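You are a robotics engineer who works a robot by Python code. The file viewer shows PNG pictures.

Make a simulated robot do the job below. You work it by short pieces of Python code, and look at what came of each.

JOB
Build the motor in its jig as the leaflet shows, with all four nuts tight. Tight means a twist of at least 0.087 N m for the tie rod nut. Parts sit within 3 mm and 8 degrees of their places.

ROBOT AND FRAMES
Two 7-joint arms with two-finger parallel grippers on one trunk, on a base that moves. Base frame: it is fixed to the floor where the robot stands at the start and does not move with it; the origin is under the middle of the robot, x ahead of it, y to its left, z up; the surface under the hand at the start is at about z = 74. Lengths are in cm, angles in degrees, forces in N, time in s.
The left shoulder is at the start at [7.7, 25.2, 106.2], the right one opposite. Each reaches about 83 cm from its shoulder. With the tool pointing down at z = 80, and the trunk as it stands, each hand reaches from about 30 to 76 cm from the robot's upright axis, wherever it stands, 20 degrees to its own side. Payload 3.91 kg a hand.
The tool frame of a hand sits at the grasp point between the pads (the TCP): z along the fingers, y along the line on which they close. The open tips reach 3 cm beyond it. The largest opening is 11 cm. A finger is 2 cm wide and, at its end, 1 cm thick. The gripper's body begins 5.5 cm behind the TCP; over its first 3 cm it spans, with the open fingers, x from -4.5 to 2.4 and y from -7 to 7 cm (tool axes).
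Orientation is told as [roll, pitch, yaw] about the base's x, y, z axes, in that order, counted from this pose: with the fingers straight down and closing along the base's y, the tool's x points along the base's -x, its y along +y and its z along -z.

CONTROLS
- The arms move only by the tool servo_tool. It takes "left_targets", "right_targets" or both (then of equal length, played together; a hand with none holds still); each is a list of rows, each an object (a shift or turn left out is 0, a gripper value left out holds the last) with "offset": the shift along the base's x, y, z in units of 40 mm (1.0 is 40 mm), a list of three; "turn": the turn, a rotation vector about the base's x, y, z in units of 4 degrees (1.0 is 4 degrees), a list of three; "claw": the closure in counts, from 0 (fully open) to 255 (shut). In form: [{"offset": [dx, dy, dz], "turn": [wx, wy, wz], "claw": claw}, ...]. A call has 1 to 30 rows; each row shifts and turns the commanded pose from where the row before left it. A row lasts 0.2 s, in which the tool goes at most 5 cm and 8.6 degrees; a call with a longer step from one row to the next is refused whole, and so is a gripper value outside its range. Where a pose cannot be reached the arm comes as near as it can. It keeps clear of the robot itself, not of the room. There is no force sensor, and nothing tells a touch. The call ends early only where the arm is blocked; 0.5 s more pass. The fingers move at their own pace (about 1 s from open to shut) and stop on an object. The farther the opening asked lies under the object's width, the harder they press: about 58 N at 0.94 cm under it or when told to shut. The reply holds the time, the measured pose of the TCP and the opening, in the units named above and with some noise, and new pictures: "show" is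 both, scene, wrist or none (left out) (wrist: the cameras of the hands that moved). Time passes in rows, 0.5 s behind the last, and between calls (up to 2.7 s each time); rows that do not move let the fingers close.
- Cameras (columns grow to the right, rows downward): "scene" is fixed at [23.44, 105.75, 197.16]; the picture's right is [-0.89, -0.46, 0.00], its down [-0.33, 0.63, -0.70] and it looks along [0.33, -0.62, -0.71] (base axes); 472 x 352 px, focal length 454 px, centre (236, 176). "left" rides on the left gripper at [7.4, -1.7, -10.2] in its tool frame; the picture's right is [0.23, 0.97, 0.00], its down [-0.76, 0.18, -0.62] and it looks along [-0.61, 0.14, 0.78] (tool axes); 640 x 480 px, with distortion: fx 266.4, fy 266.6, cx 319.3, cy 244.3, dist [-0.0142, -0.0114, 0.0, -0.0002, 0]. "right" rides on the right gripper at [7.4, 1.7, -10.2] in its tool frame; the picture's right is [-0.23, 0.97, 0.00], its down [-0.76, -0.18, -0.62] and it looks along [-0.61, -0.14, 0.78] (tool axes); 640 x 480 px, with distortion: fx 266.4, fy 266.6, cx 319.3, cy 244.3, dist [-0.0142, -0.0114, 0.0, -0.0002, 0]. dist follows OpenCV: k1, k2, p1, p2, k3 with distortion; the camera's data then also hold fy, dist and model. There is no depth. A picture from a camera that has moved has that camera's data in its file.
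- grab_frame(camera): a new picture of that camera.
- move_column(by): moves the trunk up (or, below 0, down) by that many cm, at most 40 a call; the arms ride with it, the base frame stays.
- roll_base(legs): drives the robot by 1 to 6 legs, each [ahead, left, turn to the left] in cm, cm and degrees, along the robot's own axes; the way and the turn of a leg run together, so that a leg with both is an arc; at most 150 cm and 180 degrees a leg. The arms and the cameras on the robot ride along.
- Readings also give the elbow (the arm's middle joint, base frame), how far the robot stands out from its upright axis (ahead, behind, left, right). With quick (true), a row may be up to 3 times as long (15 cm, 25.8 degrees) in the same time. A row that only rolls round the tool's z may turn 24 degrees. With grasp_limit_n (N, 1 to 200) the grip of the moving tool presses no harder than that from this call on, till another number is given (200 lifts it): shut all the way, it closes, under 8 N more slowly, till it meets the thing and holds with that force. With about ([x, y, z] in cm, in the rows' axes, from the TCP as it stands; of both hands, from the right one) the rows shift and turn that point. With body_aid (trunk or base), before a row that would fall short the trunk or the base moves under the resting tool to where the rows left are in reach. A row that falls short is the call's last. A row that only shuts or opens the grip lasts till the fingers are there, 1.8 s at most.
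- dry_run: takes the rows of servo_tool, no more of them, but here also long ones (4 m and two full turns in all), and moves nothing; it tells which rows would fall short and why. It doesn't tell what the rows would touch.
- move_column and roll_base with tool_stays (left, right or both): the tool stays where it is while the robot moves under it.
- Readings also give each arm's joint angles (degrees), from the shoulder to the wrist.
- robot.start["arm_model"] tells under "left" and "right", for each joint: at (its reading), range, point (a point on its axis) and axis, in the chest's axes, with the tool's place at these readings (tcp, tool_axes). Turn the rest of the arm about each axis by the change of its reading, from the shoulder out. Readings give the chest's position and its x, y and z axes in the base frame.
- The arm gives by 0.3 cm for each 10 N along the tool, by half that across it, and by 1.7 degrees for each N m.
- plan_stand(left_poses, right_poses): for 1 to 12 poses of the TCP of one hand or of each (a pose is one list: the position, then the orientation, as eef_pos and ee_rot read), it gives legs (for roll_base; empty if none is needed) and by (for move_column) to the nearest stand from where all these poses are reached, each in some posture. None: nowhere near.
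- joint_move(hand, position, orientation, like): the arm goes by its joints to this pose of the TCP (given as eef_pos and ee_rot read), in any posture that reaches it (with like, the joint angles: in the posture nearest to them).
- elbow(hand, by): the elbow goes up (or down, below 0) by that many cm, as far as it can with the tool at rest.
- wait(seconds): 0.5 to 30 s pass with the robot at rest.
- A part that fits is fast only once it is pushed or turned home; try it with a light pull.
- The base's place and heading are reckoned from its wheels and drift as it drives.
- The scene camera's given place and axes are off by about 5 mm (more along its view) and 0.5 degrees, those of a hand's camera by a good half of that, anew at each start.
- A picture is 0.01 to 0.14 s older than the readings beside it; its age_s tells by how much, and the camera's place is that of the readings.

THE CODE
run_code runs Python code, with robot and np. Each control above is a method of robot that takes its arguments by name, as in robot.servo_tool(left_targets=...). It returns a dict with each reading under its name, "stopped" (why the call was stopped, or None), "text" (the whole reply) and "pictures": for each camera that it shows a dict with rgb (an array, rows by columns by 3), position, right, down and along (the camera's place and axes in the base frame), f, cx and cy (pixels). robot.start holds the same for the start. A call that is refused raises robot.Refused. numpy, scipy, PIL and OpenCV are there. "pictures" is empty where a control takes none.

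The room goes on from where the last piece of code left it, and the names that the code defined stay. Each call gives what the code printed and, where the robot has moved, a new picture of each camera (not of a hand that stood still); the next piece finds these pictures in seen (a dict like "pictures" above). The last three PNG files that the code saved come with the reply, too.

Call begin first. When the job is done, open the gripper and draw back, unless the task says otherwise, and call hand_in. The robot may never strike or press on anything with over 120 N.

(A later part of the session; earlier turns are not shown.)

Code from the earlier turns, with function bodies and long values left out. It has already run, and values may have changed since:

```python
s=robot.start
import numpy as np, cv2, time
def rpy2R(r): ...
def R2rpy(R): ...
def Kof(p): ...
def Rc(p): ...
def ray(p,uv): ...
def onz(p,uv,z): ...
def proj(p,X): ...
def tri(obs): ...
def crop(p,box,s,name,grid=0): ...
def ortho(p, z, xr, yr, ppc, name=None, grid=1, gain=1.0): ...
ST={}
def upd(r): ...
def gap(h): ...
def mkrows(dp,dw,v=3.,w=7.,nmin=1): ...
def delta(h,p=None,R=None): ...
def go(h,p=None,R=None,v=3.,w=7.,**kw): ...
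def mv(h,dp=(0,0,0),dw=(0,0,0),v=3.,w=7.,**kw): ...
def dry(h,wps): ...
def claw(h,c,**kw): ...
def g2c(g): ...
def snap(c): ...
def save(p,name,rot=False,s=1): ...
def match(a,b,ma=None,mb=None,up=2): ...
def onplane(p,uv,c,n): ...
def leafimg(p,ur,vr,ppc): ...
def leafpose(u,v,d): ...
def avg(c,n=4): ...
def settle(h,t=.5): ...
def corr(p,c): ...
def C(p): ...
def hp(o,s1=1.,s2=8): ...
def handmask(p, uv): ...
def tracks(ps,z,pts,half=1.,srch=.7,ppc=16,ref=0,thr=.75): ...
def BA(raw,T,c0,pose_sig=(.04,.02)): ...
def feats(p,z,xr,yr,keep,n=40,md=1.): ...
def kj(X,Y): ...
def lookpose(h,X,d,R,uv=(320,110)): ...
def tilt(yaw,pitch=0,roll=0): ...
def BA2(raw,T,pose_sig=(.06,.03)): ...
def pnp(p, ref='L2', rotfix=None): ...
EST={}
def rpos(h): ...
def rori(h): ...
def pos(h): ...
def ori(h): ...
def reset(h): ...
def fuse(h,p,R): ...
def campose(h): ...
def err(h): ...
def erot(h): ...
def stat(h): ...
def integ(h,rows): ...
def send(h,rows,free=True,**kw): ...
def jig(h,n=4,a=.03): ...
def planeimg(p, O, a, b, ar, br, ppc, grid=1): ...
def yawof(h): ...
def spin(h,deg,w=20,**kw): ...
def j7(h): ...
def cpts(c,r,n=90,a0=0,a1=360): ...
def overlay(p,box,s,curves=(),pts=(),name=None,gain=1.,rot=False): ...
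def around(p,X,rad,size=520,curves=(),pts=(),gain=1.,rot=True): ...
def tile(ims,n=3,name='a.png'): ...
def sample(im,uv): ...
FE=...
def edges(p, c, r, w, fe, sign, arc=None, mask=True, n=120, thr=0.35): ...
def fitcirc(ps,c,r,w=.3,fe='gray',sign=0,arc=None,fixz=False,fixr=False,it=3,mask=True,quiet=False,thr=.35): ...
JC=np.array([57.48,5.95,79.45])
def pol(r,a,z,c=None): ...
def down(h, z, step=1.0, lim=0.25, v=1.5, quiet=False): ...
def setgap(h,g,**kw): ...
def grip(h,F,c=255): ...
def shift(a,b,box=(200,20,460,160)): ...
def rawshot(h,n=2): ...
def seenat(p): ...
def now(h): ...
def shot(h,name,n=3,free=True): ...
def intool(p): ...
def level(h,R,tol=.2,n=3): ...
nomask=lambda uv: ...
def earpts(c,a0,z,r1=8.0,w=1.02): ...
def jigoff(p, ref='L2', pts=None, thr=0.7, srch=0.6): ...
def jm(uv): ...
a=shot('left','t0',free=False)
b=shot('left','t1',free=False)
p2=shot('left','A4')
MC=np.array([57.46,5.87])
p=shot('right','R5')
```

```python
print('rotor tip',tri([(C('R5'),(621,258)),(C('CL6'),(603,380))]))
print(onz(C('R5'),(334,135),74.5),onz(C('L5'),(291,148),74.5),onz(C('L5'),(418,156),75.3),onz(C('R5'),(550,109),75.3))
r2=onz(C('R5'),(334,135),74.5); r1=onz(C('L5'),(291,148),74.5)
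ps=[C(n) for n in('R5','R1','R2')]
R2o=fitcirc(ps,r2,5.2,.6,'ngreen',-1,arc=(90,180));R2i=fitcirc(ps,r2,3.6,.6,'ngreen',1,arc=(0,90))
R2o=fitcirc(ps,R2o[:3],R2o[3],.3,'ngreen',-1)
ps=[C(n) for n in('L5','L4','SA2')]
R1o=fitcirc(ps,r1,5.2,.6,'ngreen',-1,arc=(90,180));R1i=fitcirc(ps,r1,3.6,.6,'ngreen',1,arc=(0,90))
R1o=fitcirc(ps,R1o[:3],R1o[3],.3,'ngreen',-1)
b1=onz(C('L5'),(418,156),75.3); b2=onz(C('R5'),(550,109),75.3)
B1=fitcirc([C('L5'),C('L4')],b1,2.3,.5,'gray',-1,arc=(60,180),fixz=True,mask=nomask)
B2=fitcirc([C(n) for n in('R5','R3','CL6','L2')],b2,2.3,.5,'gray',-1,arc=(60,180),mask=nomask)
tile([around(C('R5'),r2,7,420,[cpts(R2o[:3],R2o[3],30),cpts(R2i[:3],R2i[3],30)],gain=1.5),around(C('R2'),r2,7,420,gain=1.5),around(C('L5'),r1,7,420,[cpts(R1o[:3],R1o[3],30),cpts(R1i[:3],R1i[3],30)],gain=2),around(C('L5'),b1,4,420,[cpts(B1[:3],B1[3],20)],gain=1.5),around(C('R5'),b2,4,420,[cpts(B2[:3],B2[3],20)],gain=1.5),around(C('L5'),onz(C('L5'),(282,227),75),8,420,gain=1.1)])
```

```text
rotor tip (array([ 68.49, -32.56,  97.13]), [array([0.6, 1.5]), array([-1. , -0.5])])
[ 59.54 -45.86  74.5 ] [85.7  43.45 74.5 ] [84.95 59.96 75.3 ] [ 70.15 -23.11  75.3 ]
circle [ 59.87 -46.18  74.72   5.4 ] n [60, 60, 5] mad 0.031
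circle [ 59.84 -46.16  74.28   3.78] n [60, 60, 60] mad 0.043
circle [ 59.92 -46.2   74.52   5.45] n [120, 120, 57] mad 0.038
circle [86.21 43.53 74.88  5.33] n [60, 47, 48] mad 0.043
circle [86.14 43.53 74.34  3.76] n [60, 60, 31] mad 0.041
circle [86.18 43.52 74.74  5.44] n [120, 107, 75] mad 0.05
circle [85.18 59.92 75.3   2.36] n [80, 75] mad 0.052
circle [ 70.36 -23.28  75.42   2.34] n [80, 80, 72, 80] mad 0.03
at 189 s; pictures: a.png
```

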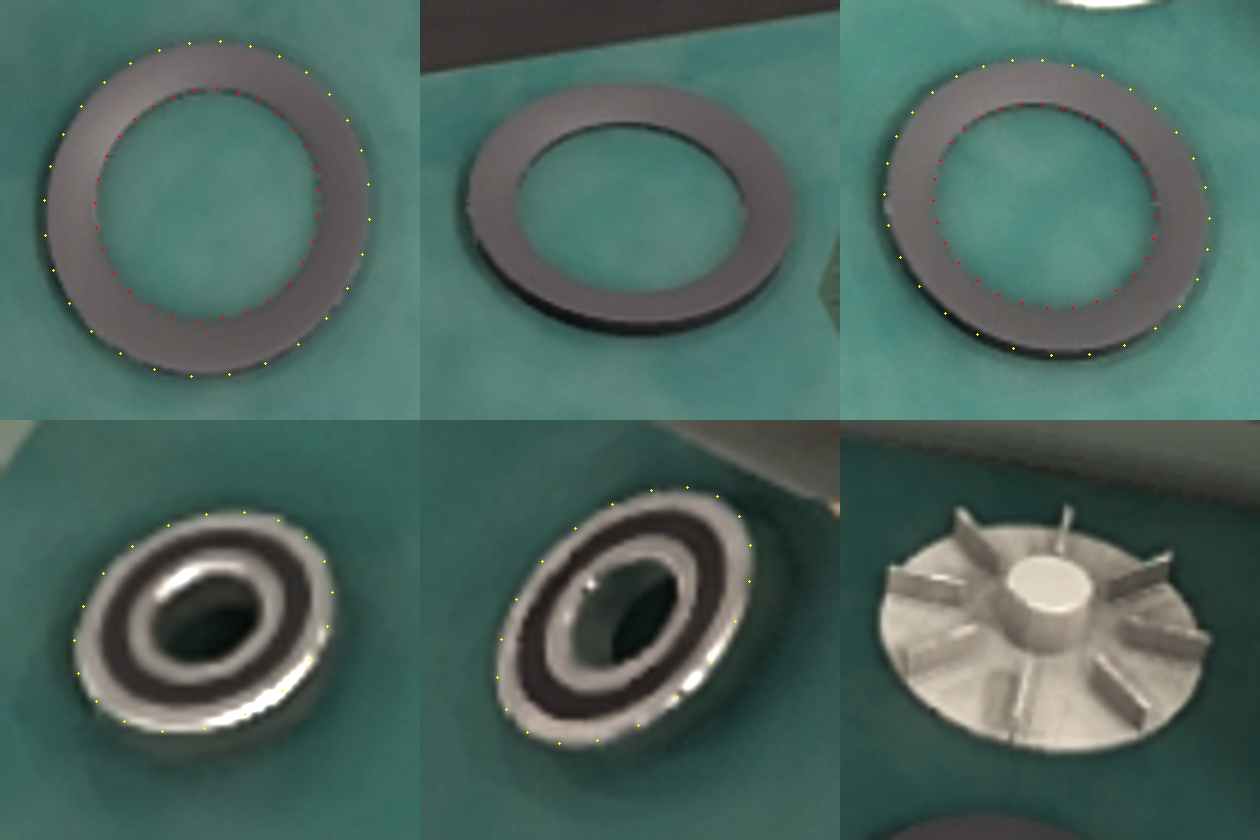

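```python
q=intool(C('gA1'))
for r,z,sg in[(5.45,-2.75,1),(5.45,-3.3,1)]:
    fitcirc([q],(0,0,z),r,.2,'gray',sg,arc=(0,75),fixz=True,mask=nomask)
ims=[]
for i,(yaw,z) in enumerate([(-30,84),(-100,82)]):
    go('right',(59.9,-46.2,z),tilt(yaw)); stat('right'); p=shot('right','r2%d'%i)
    ims.append(around(p,R2o[:3],7,700,gain=1.4))
ps=[C('r20'),C('r21')]
a=fitcirc(ps,R2o[:3],5.4,.3,'ngreen',-1,arc=(90,180));b=fitcirc(ps,R2i[:3],3.78,.3,'ngreen',1,arc=(0,90))
tile(ims)
```

```text
circle [ 0.06  0.01 -2.75  5.4 ] n [50] mad 0.006
circle [ 0.37  0.09 -3.3   5.62] n [50] mad 0.007
right est [ 59.94 -46.1   84.2 ] [ -0.   -0.2 -30.2] err [0.03 0.07 0.15] [-0.  -0.  -0.1] gap 11.0 j [ 122.   54.  -96.   67.  -88.   84. -147.] t 191.0
right est [ 59.86 -46.21  81.88] [ -0.2   0.3 -99.9] err [-0.05 -0.01 -0.14] [0. 0. 0.] gap 11.0 j [118.  54. -96.  66. -88.  82. -78.] t 193.4
circle [ 59.94 -46.23  74.53   5.45] n [60, 45] mad 0.032
circle [ 59.8  -46.14  74.32   3.75] n [60, 46] mad 0.021
at 193 s; pictures: scene, right, a.png
```

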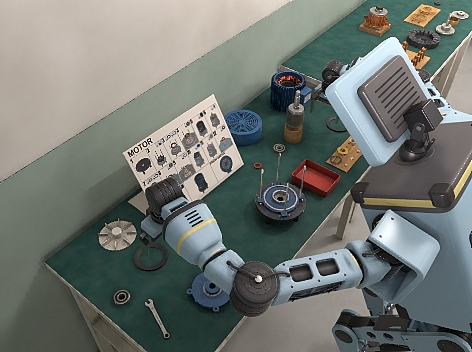

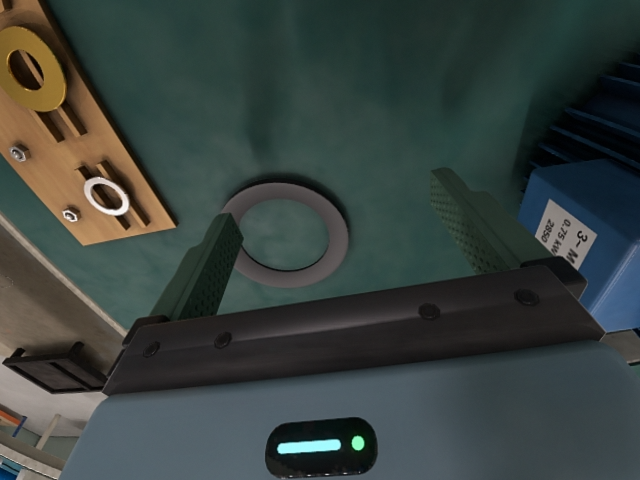

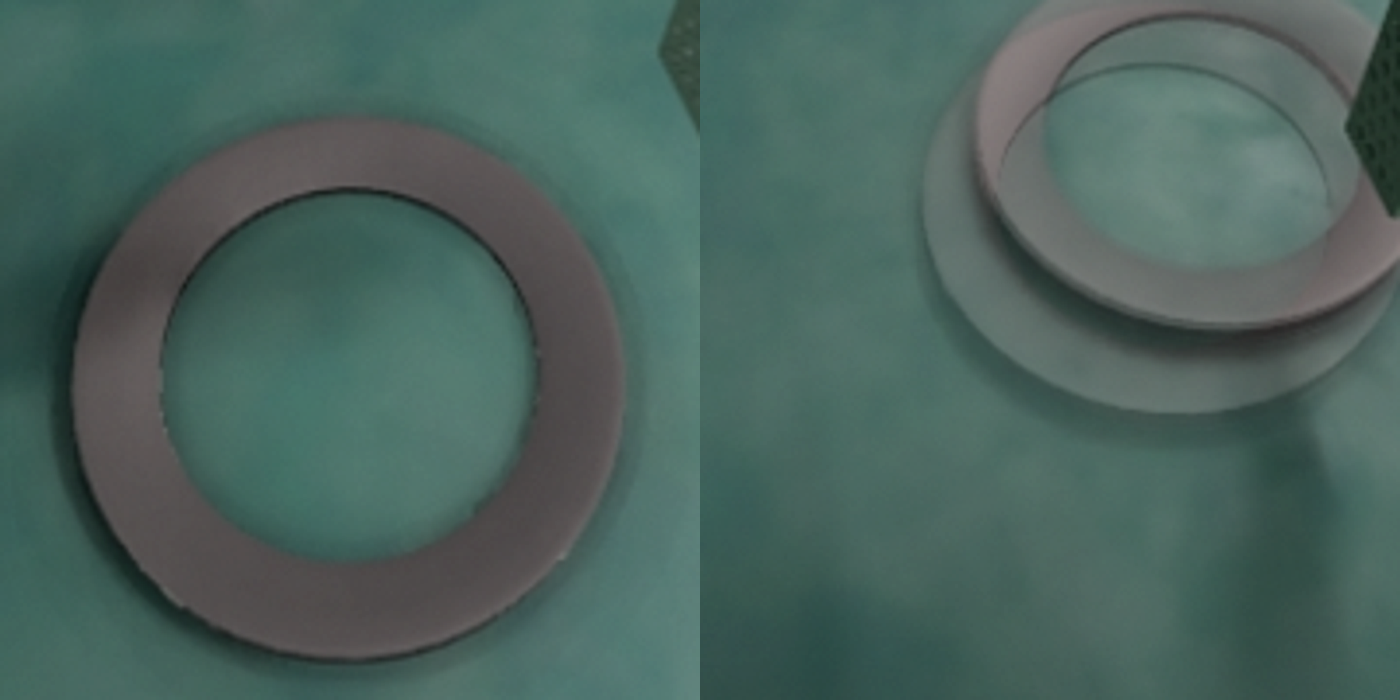

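```python
print({k:v for k,v in ST.items() if 'right' in k or k in('t','robot x, y, heading','chest position')})
a=robot.grab_frame(camera='right'); print(a['text']); p=a['pictures']['right']; print({k:v for k,v in p.items() if k!='rgb'})
print({k:v for k,v in seen['right'].items() if k!='rgb'})
p['hand']='right'
im=overlay(C(p),(0,0,640,480),1.4,[cpts(R2o[:3],5.4,60),cpts((68.5,-32.56,97),1,20)])
tile([im,crop(snap('scene'),(250,10,450,190),3.7,None)])
```

```text
{'t': 193.4, 'right_eef_pos': [59.81, -46.22, 81.74], 'right_ee_rot': [-0.2, 0.3, -99.9], 'right_finger_gap': 11.0, 'right_joint angles': [118.5, 53.7, -95.8, 65.5, -88.1, 81.6, -78.4], 'right_elbow': [29.66, -44.31, 105.41], 'robot x, y, heading': [8.95, 10.7, -10.2], 'chest position': [14.75, 9.3, 107.89], "right joints allow a turn about the tool's z of": [250.0, -90.0]}
taken
{'position': array([ 62.84, -39.21,  92.02]), 'right': array([ 0.92, -0.39, -0.01]), 'down': array([-0.3 , -0.72,  0.62]), 'along': array([-0.25, -0.57, -0.78]), 'f': 266.4, 'cx': 319.3, 'cy': 244.3, 'fy': 266.6, 'dist': array([-0.01, -0.01,  0.  , -0.  ,  0.  ]), 'model': 'radial', 'age_s': 0.046}
{'position': array([ 62.84, -39.21,  92.02]), 'right': array([ 0.92, -0.39, -0.01]), 'down': array([-0.3 , -0.72,  0.62]), 'along': array([-0.25, -0.57, -0.78]), 'f': 266.4, 'cx': 319.3, 'cy': 244.3, 'fy': 266.6, 'dist': array([-0.01, -0.01,  0.  , -0.  ,  0.  ]), 'model': 'radial', 'age_s': 0.046}
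at 193 s; pictures: a.png
```

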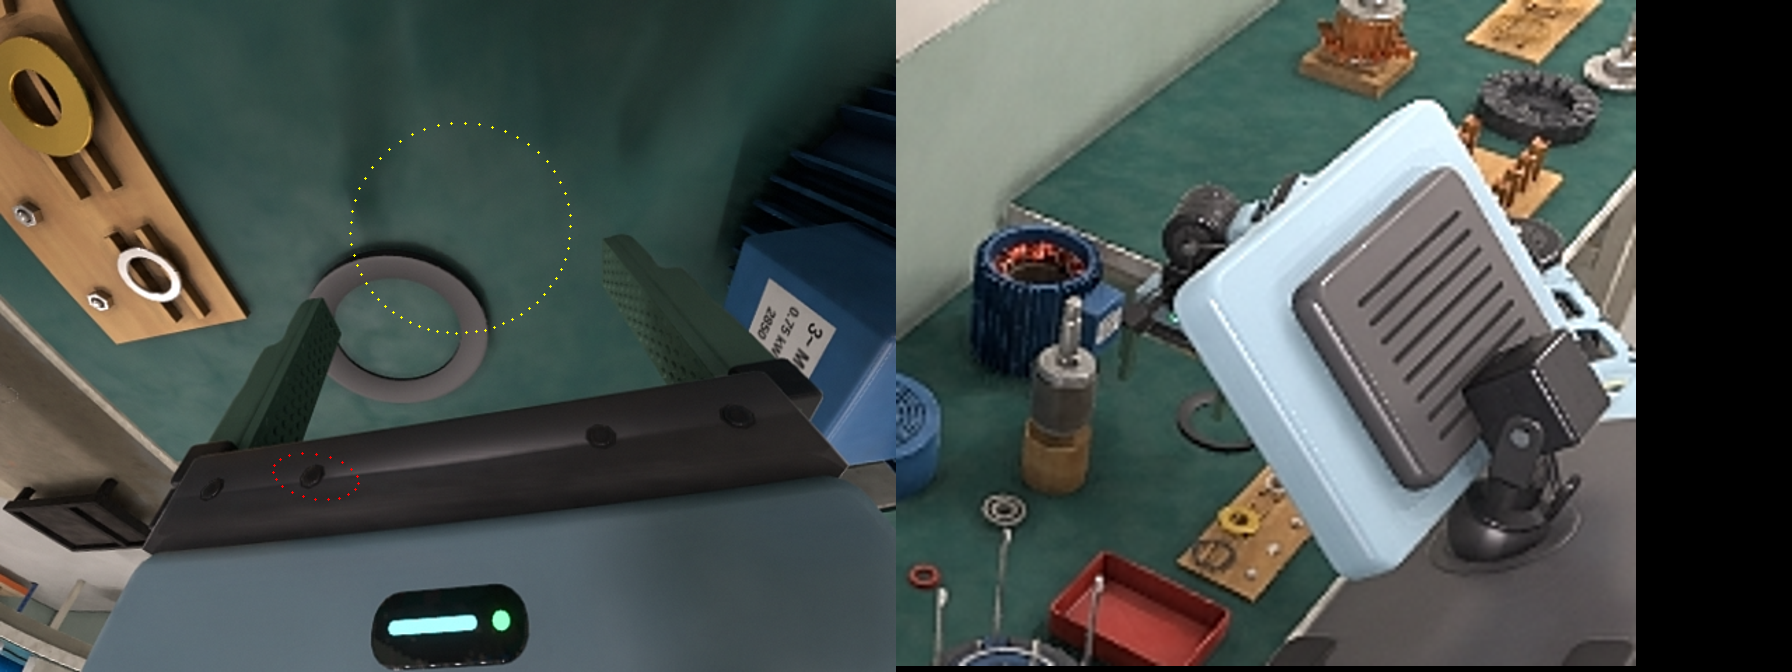

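```python
q=C(p)
print('white washer',tri([(C('R2'),(267,140)),(C('R3'),(203,144))])[0], onz(q,(107,196),75.6))
print('nut',tri([(C('R2'),(240,87)),(C('R3'),(180,111))])[0], onz(q,(70,214),75.6))
print('corner',onz(C('R2'),(241,175),74.8),onz(q,(177,227),74.8))
print('ring',onz(q,(287,235),74.6))
s2=snap('scene'); s1=s['pictures']['scene']
tile([crop(s1,(255,60,375,180),6,None),crop(s2,(255,60,375,180),6,None)])
```

```text
white washer [ 45.25 -41.27  75.19] [ 45.29 -41.05  75.6 ]
nut [ 40.75 -40.92  76.01] [ 41.41 -40.98  75.6 ]
corner [ 47.22 -45.41  74.8 ] [ 47.35 -45.39  74.8 ]
ring [ 54.93 -49.61  74.6 ]
at 193 s; pictures: a.png
```

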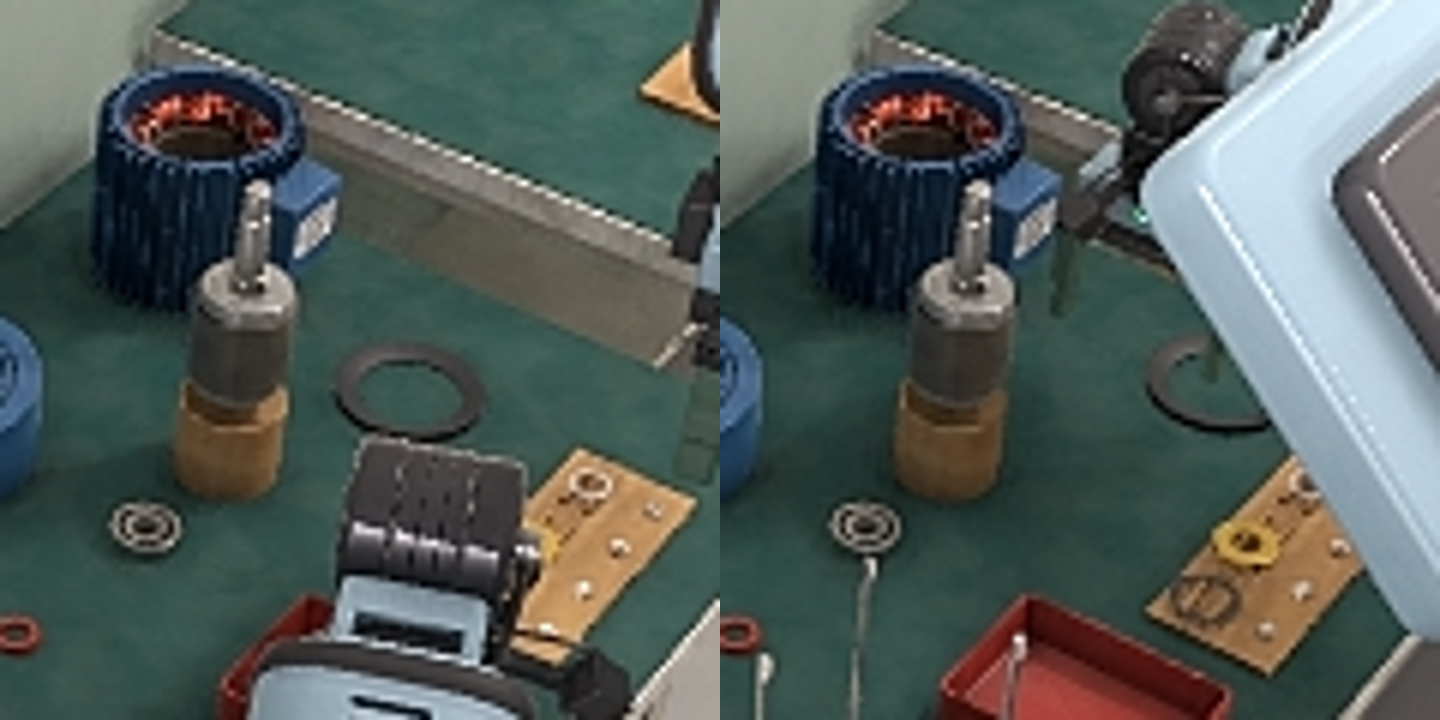

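```python
settle('right',1); p=shot('right','r22')
x=fitcirc([p],(54.93,-49.61,74.55),5.42,.5,'ngreen',-1,fixz=True)
go('right',(*x[:2],84),tilt(-60)); settle('right'); stat('right'); p=shot('right','r23')
x=fitcirc([p],x[:3],5.42,.5,'ngreen',-1,fixz=True)
go('right',(*x[:2],80.5),tilt(-60)); settle('right'); stat('right'); p=shot('right','r24')
x=fitcirc([p],x[:3],5.42,.5,'ngreen',-1,fixz=True,mask=nomask)
save(around(p,x[:3],7,900,gain=1.6),'a.png')
```

```text
circle [ 55.28 -49.6   74.55   4.98] n [61] mad 0.174
right est [ 55.28 -49.6   83.95] [  0.1   0.  -59.9] err [-0.01 -0.02 -0.04] [-0.1 -0.1  0. ] gap 11.0 j [ 120.   63.  -94.   73.  -89.   85. -120.] t 196.6
circle [ 55.1  -49.12  74.55   5.47] n [73] mad 0.123
right est [ 55.09 -49.23  80.52] [  0.  -0. -60.] err [ 0.22 -0.16 -0.03] [-0.  -0.1  0.1] gap 11.0 j [ 117.   63.  -94.   73.  -90.   81. -120.] t 197.9
circle [ 55.13 -48.84  74.55   5.49] n [80] mad 0.119
at 198 s; pictures: scene, right, a.png
```

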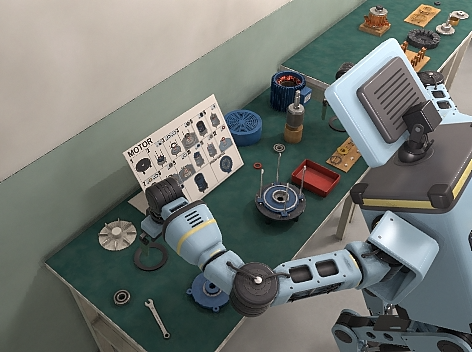

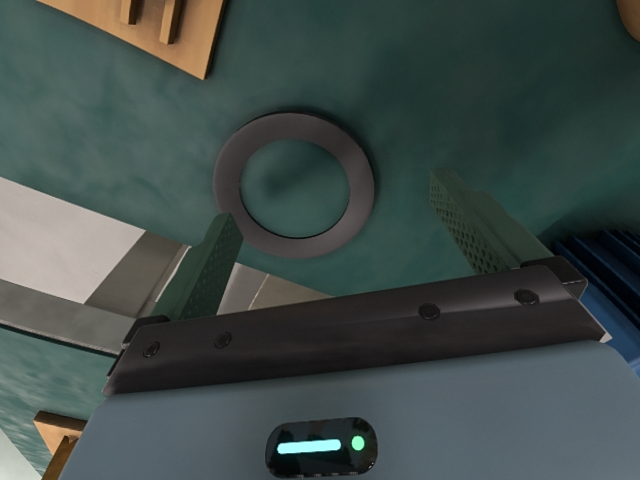

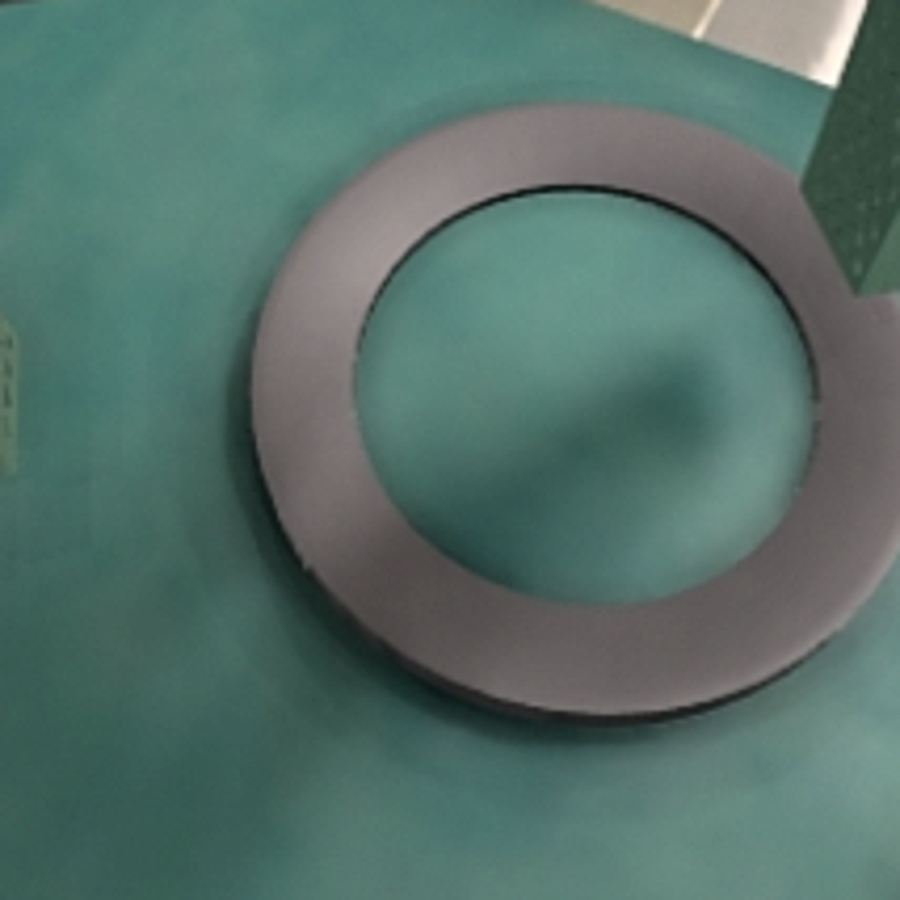

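```python
lib8=r'''
def findcirc(p,c,r,s=3,fe='gray',sign=-1,ppc=12):
    e=r+s+.6
    o=ortho(p,c[2],(c[0]-e,c[0]+e),(c[1]-e,c[1]+e),ppc,grid=0).astype('f4')
    g=cv2.GaussianBlur(FE[fe](o),(0,0),1.2); gx=cv2.Sobel(g,cv2.CV_32F,1,0);gy=cv2.Sobel(g,cv2.CV_32F,0,1)
    m=np.hypot(gx,gy); m0=np.percentile(m,90)+1e-6; gx/=m+m0;gy/=m+m0
    k=int(r*ppc)+3; Y,X=np.mgrid[-k:k+1,-k:k+1]; rr=np.hypot(X,Y)+1e-6; w=np.exp(-(rr-r*ppc)**2/2/1.2**2)
    cc=sign*(cv2.matchTemplate(gx,(w*X/rr).astype('f4'),cv2.TM_CCORR)+cv2.matchTemplate(gy,(w*Y/rr).astype('f4'),cv2.TM_CCORR))
    a,b=np.unravel_index(cc.argmax(),cc.shape)
    return np.array([c[0]+e-(a+k+.5)/ppc,c[1]+e-(b+k+.5)/ppc,c[2]])
'''
open('lib8.py','w').write(lib8); exec(lib8)
for n in('r22','r23','r24'):
    p=C(n);c=findcirc(p,(55,-49.6,74.3),3.77,4,'ngreen',1); x=fitcirc([p],c,3.77,.3,'ngreen',1,fixz=True,mask=nomask)
    x=fitcirc([p],(*x[:2],74.6),5.4,.3,'ngreen',-1,fixz=True,mask=nomask)
```

```text
circle [ 53.36 -50.79  74.3    3.8 ] n [55] mad 0.026
circle [ 53.52 -50.66  74.6    5.28] n [47] mad 0.039
circle [ 53.39 -50.83  74.3    3.77] n [120] mad 0.017
circle [ 53.42 -50.93  74.6    5.43] n [120] mad 0.024
circle [ 53.4  -50.84  74.3    3.76] n [120] mad 0.015
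circle [ 53.44 -50.96  74.6    5.45] n [97] mad 0.027
at 198 s; pictures: none, as the robot has not moved
```

```python
go('right',(53.42,-50.88,79),tilt(-60)); settle('right'); stat('right'); p=shot('right','r25',6)
xi=fitcirc([p],(53.4,-50.84,74.3),3.77,.3,'ngreen',1,fixz=True,mask=nomask)
fitcirc([p],(53.4,-50.84,74.3),3.77,.15,'gray',1,fixz=True,mask=nomask,arc=(110,180))
def unwrap(p,c,rr,ppc=150,n=720):
    d=p['position']-np.array(c); a=np.arctan2(d[1],d[0]); t=a+np.radians(np.linspace(-180,180,n))
    rs=np.arange(rr[0],rr[1],1/ppc); P=np.stack([c[0]+rs[:,None]*np.cos(t),c[1]+rs[:,None]*np.sin(t),np.full((len(rs),n),c[2])],-1)
    o=sample(p['rgb'],proj(p,P.reshape(-1,3)).reshape(len(rs),n,2)); o=np.clip(o*1.7,0,255).astype('u1')
    for r in np.arange(np.ceil(rr[0]*5)/5,rr[1],.2):
        Y=int((r-rr[0])*ppc); o[Y,::12]=(255,255,0); cv2.putText(o,'%.1f'%r,(2,Y),0,.4,(255,255,0),1)
    return o
tile([unwrap(p,(*xi[:2],74.6),(3.3,6.2)),unwrap(intool(C('gA1')),(0,0,-2.75),(4.6,6.8))],2)
save(overlay(p,(180,60,500,300),4,[],gain=1.6,rot=True),'b.png')
```

```text
right est [ 53.46 -50.86  79.01] [  0.1   0.  -60. ] err [0.14 0.08 0.04] [ 0.  -0.1 -0. ] gap 11.0 j [ 115.   65.  -94.   74.  -90.   79. -122.] t 199.0
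circle [ 53.43 -50.83  74.3    3.76] n [120] mad 0.011
circle [ 53.43 -50.84  74.3    3.81] n [47] mad 0.01
at 199 s; pictures: scene, right, a.png, b.png
```

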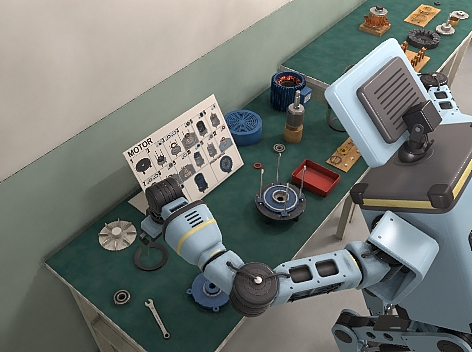

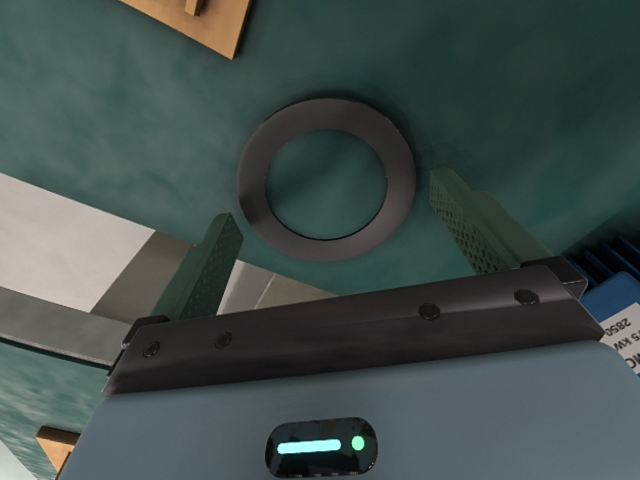

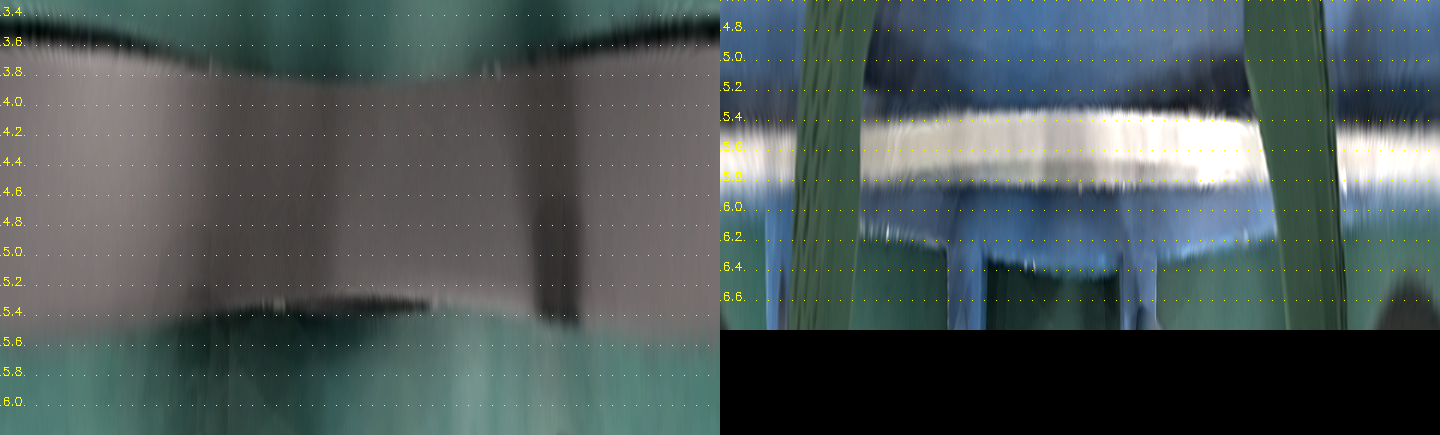

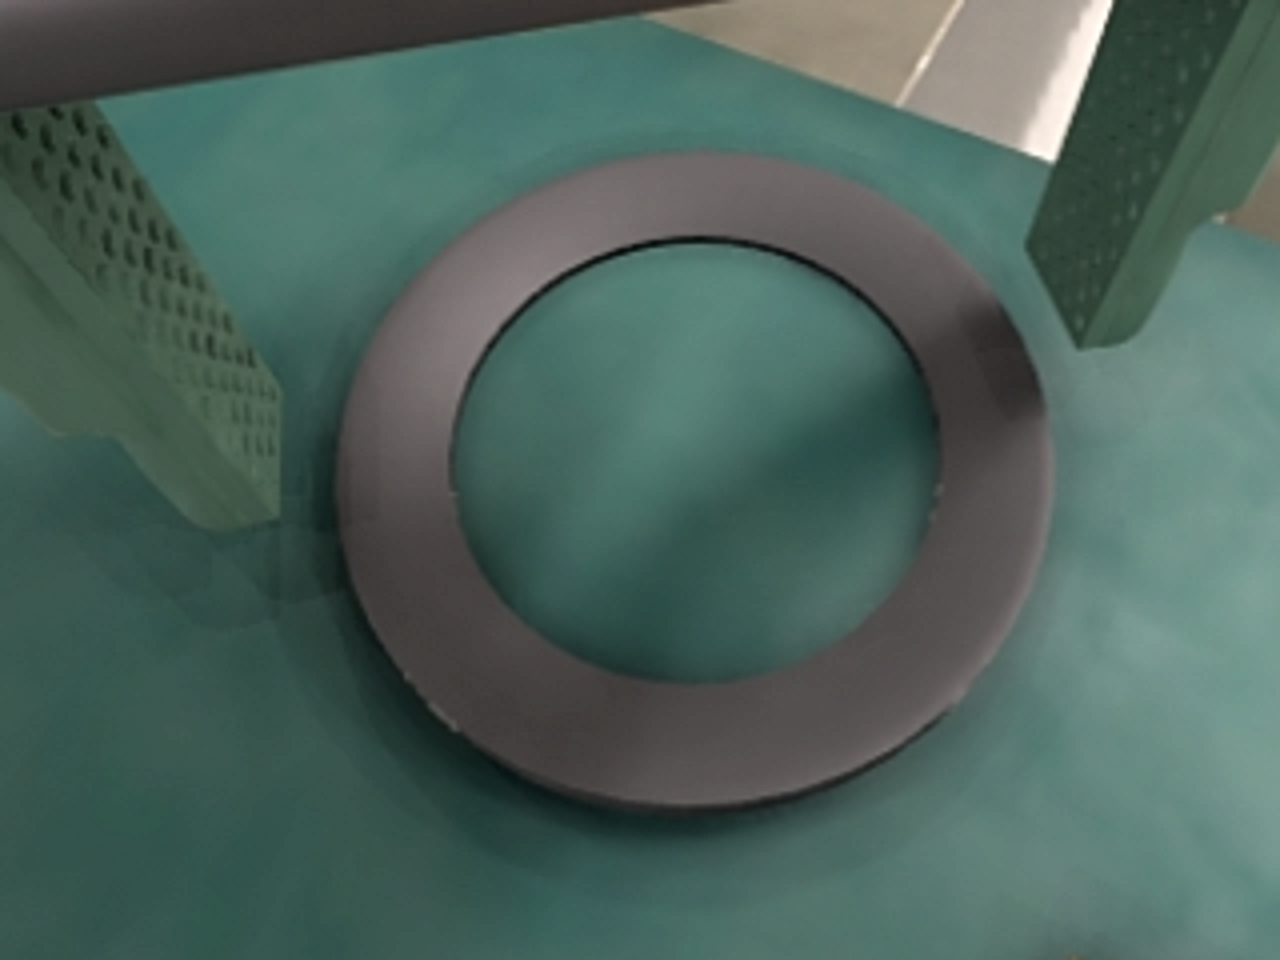

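```python
q=intool(p)
for uv,y in[((229.5,212.5),-5.5),((243,238),-5.5),((430,170),5.5),((430,203),5.5)]:
    print(onplane(q,uv,np.array([0,y,0]),np.array([0,1,0])))
def centre(h,meas,tip=3.,tol=.04,n=4,off=(0,0)):
    # shift until the measured centre lies under the fingertips' midpoint (off: tool x,y of the held centre)
    for i in range(n):
        p=shot(h,'tmp'); x=meas(p); c=p['tcp']+p['R']@np.array([off[0],off[1],tip]); d=np.array(x[:2])-c[:2]
        print('  tcp',p['tcp'].round(2),R2rpy(p['R']).round(1),'target',np.round(x,2),'d',d.round(3))
        if np.abs(d).max()<tol or i==n-1: break
        if np.abs(d).max()>1.5: raise RuntimeError('far off')
        send(h,mkrows((*(d*.85),0),(0,0,0)),free=False)
    EST[h][0]=.5*EST[h][0]+.5*p['tcp']
    return p,x
def mring(c):
    def f(p):
        k=findcirc(p,(c[0],c[1],74.3),3.77,1,'ngreen',1); return fitcirc([p],k,3.77,.25,'ngreen',1,fixz=True,mask=nomask,quiet=True)
    return f
go('right',(53.43,-50.84,78.2),v=1)
p,x=centre('right',mring((53.43,-50.84)))
down('right',77.45,step=.4,lim=.2)
p=shot('right','tmp'); print(mring(x)(p),p['tcp'])
```

```text
[-1.09 -5.5  -2.66]
[ 0.81 -5.5  -2.7 ]
[-1.17  5.5  -2.56]
[ 0.7   5.5  -2.42]
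  tcp [ 53.52 -50.93  78.19] [  0.2   0.  -60. ] target [ 53.33 -50.82  74.3    3.76] d [-0.19  0.1 ]
  tcp [ 53.38 -50.82  78.19] [  0.1  -0.  -60. ] target [ 53.39 -50.87  74.3    3.76] d [ 0.   -0.05]
  tcp [ 53.38 -50.84  78.18] [  0.1   0.  -60. ] target [ 53.39 -50.88  74.3    3.76] d [ 0.   -0.05]
  tcp [ 53.38 -50.85  78.18] [  0.1   0.  -60. ] target [ 53.39 -50.89  74.3    3.76] d [ 0.01 -0.05]
z 77.79 [-0.01 -0.02 -0.12] [0.1 0.  0. ]
z 77.45 [-0.01  0.05 -0.11] [0.1 0.  0. ]
[ 53.37 -50.88  74.3    3.76] [ 53.32 -50.82  77.37]
at 202 s; pictures: scene, right
```

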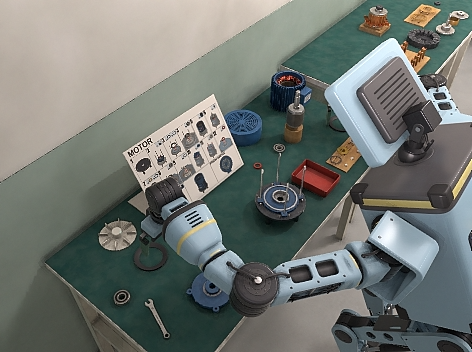

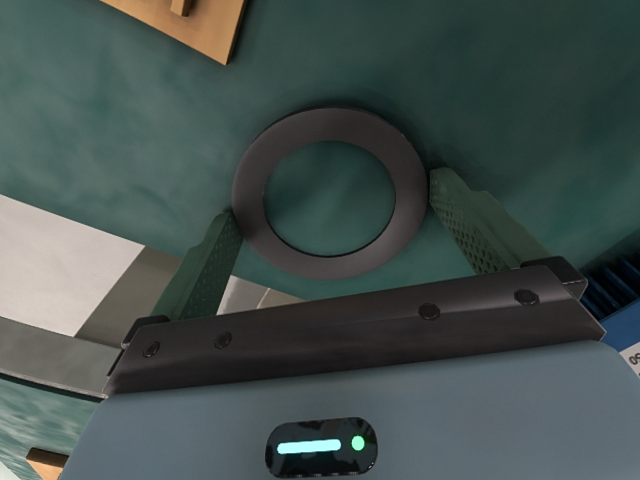

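```python
grip('right',15); p0=shot('right','rg0')
mv('right',(0,0,2),v=1); settle('right'); p=shot('right','rg1'); stat('right')
for q in(p0,p):
    q=intool(q); x=fitcirc([q],(0,0,-3.1),3.77,.3,'ngreen',1,fixr=True,mask=nomask)
tile([overlay(q,(200,80,460,300),3,[],gain=1.6,rot=True) for q in(p0,p)])
```

```text
grip gap 10.47
right est [ 53.32 -50.87  79.43] [  0.1   0.  -60. ] err [-0.07 -0.08 -0.07] [ 0.1  0.  -0. ] gap 10.47 j [ 115.   66.  -94.   74.  -90.   79. -121.] t 204.7
circle [ 0.09  0.01 -3.1   3.77] n [111] mad 0.011
circle [ 0.11 -0.01 -3.14  3.77] n [112] mad 0.015
at 205 s; pictures: scene, right, a.png
```

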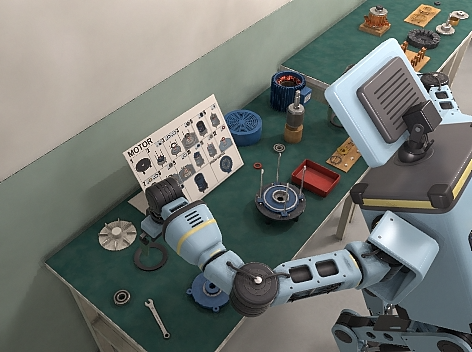

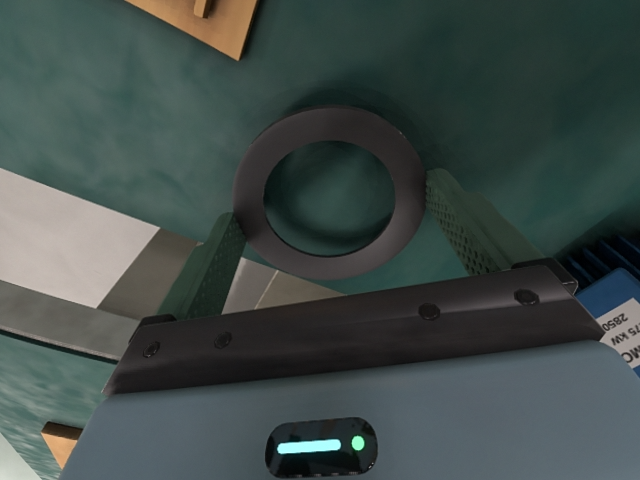

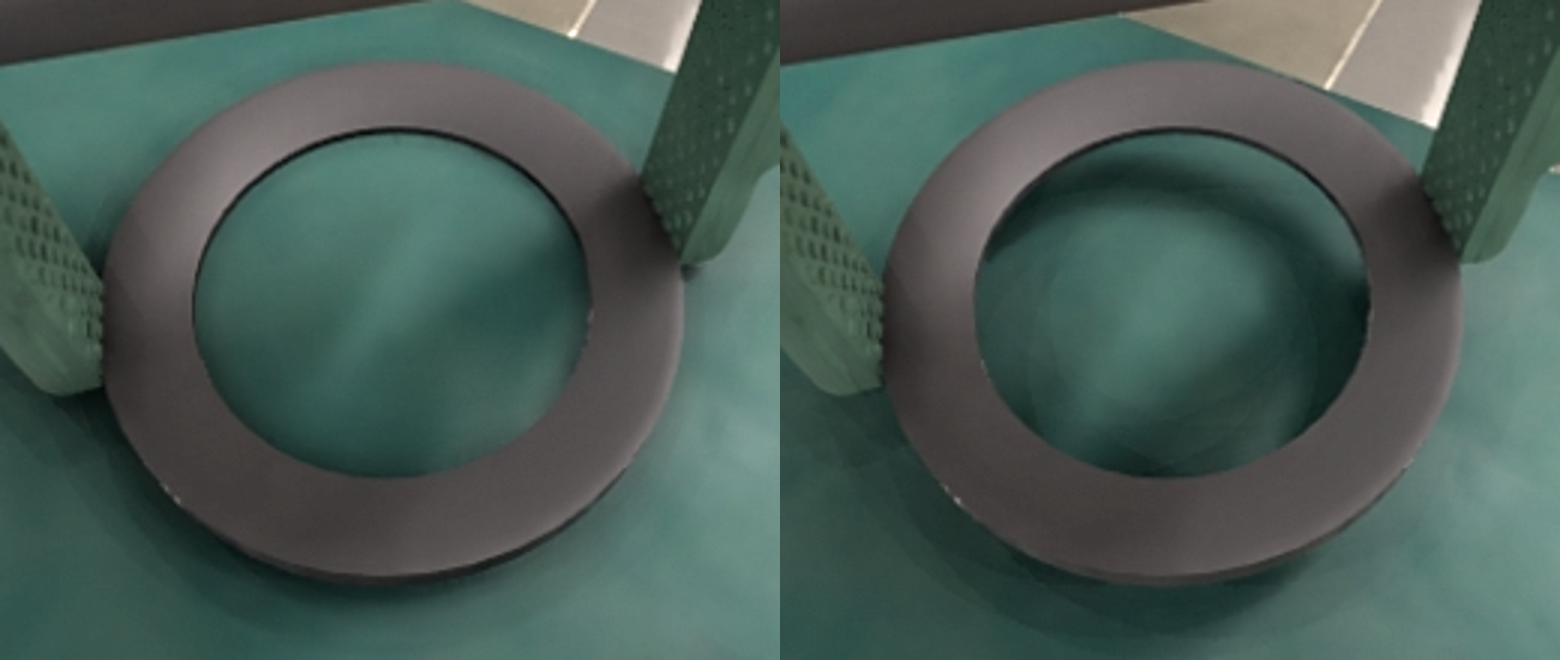

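```python
go('right',(52,-48,103)); go('right',(52,-22,103),tilt(-10.65)); go('right',(MC[0]-.1,MC[1],101),tilt(-10.65)); settle('right'); stat('right')
def mboss(p):
    k=findcirc(p,(*MC,81.6),2.89,1,'gray',-1); return fitcirc([p],k,2.89,.2,'gray',-1,fixz=True,fixr=True,mask=nomask,quiet=True)
go('right',(MC[0]-.1,MC[1],86),v=2); settle('right'); stat('right')
p=shot('right','tmp'); x=mboss(p); print(x,p['tcp'])
save(overlay(p,(160,40,500,300),3.5,[cpts(x[:3],2.89,40),cpts((*x[:2],81),5.4,60)],gain=1.3,rot=True),'a.png')
```

```text
right est [ 57.24   5.87 100.95] [  0.1  -0.2 -10.6] err [-0.09  0.03 -0.04] [ 0.  -0.   0.1] gap 10.47 j [ 136.    5.  -84.   84.  -77.   98. -100.] t 212.0
right est [57.31  6.05 86.06] [  0.1  -0.2 -10.5] err [-0.04  0.12  0.07] [ 0. -0.  0.] gap 10.47 j [123.   6. -94.  88. -89.  86. -98.] t 214.5
[57.52  5.97 81.6   2.89] [57.31  6.1  86.06]
at 215 s; pictures: scene, right, a.png
```

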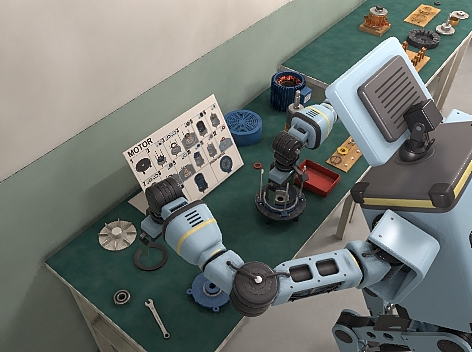

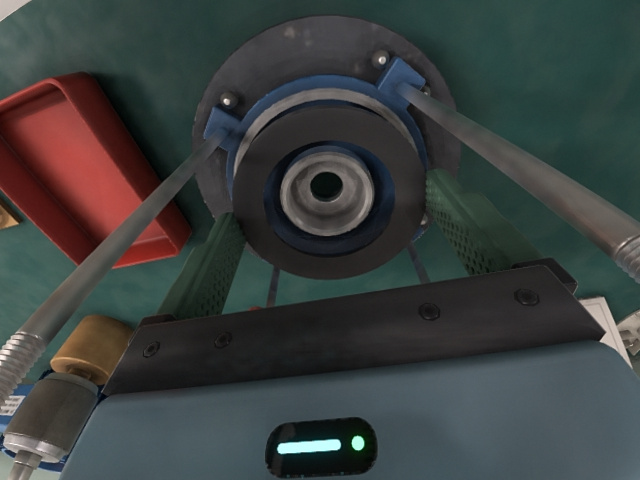

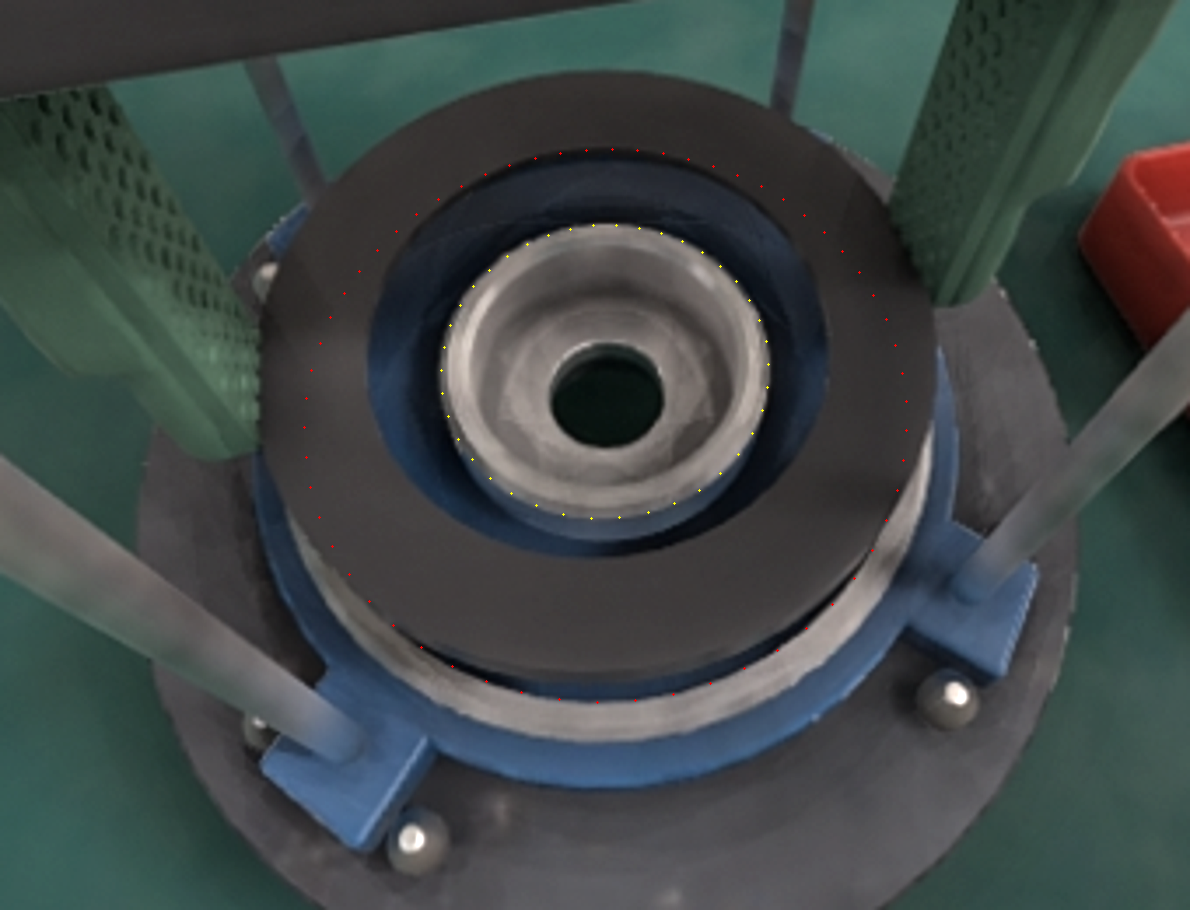

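```python
mv('right',(.1,-.1,-1.35),v=1)
p,x=centre('right',mboss,off=(-.1,0),tol=.04,n=5)
down('right',84.05,step=.35,lim=.2)
p=shot('right','tmp'); print(mboss(p),p['tcp'])
im1=overlay(p,(190,50,480,300),2.6,[],gain=1.3,rot=True)
setgap('right',11); settle('right')
mv('right',(0,0,3),v=1); p=shot('right','rp1')
x=mboss(p); y=fitcirc([p],(*x[:2],80.55),3.78,.25,'nblue',-1,fixr=True,mask=nomask); print(x)
tile([im1,overlay(p,(190,20,480,270),2.6,[cpts(y[:3],3.78,40)],gain=1.5,rot=True)])
```

```text
tcp [57.46  5.94 84.66] [  0.1  -0.2 -10.5] target [57.48  5.98 81.6   2.89] d [-0.09  0.05]
  tcp [57.43  5.95 84.65] [  0.1  -0.2 -10.5] target [57.48  5.98 81.6   2.89] d [-0.07  0.05]
  tcp [57.39  5.94 84.71] [  0.1  -0.2 -10.6] target [57.46  5.92 81.6   2.89] d [-0.04 -0.01]
  tcp [57.25  6.   84.6 ] [  0.1  -0.2 -10.6] target [57.41  6.02 81.6   2.89] d [0.05 0.03]
  tcp [57.27  6.01 84.6 ] [  0.1  -0.2 -10.6] target [57.43  6.02 81.6   2.89] d [0.05 0.03]
z 84.30 [ 0.13 -0.13 -0.05] [ 0. -0.  0.]
z 84.05 [ 0.05 -0.09 -0.03] [ 0. -0.  0.]
[57.44  5.9  81.6   2.89] [57.32  5.95 84.04]
circle [57.48  5.98 80.75  3.78] n [111] mad 0.018
[57.49  5.96 81.6   2.89]
at 220 s; pictures: scene, right, a.png
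```

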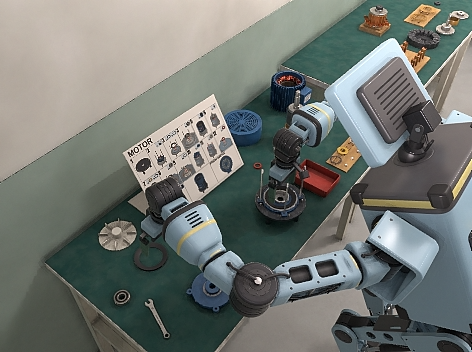

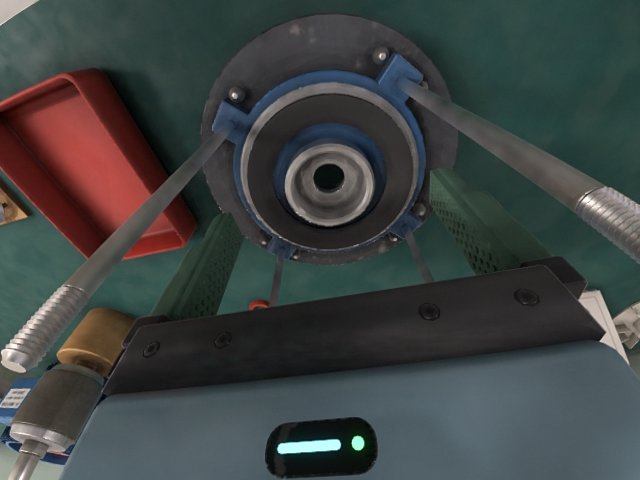

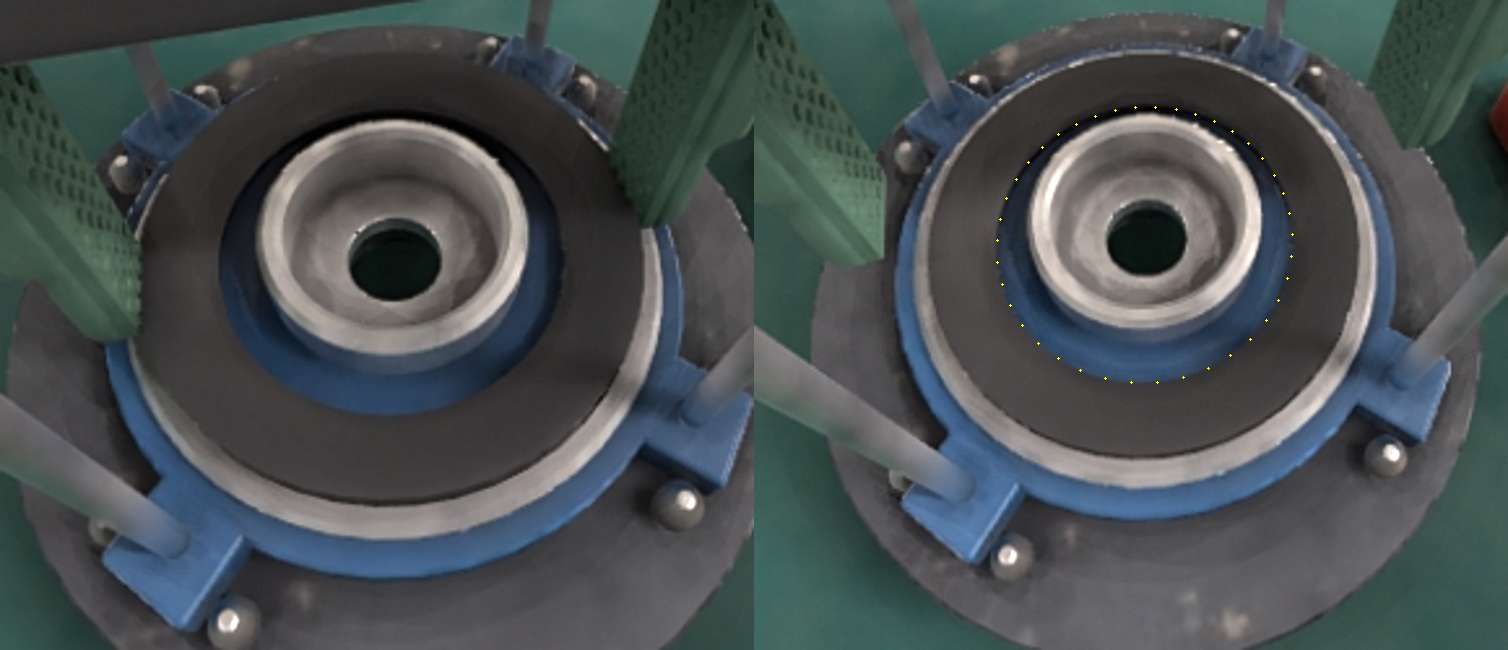

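```python
setgap('right',8.0,grasp_limit_n=200); go('right',(*MC,84.6),v=1.5)
down('right',83.5,step=.25,lim=.2)
mv('right',(0,0,3),v=1); p=shot('right','rp2')
x=mboss(p); y=fitcirc([p],(*x[:2],80.55),3.78,.25,'nblue',-1,fixr=True,mask=nomask); print(x)
seat=fitcirc([p,C('rp1'),C('A3')],(*MC,81.7),2.4,.2,'gray',1,arc=(0,70),mask=nomask)
save(unwrap(intool(C('gA1')),(0,0,-1.9),(.7,3.3)),'b.png')
go('right',(*MC,101)); go('right',(49,-22,101),tilt(-10.65))
WW=np.array([48,-28,75.6])
ims=[]
for i,(yaw,z) in enumerate([(-10.65,84),(-100.65,83)]):
    go('right',(*WW[:2],z),tilt(yaw)); settle('right'); stat('right'); p=shot('right','w%d'%i)
    ims.append(around(p,WW,5,700,gain=1.2))
tile(ims)
```

```text
z 84.32 [ 0.05 -0.01  0.06] [ 0. -0.  0.]
z 84.07 [0.03 0.03 0.26] [-0.2  0.   0. ]
CONTACT [57.48  5.79 84.07] [0.03 0.03 0.26]
circle [57.45  5.92 80.68  3.78] n [111] mad 0.018
[57.46  5.88 81.6   2.89]
circle [57.58  5.87 81.25  2.4 ] n [47, 47, 46] mad 0.027
right est [ 47.96 -28.13  83.99] [  0.    0.1 -10.8] err [-0.03 -0.07  0.05] [-0.  -0.1 -0.1] gap 7.99 j [ 118.   65.  -90.  118.  -94.   88. -126.] t 230.1
right est [ 48.03 -27.98  82.95] [  -0.1    0.2 -100.9] err [ 0.03  0.03 -0.07] [0.  0.1 0.2] gap 7.99 j [114.  64. -88. 118. -96.  87. -36.] t 233.6
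at 234 s; pictures: scene, right, b.png, a.png
```

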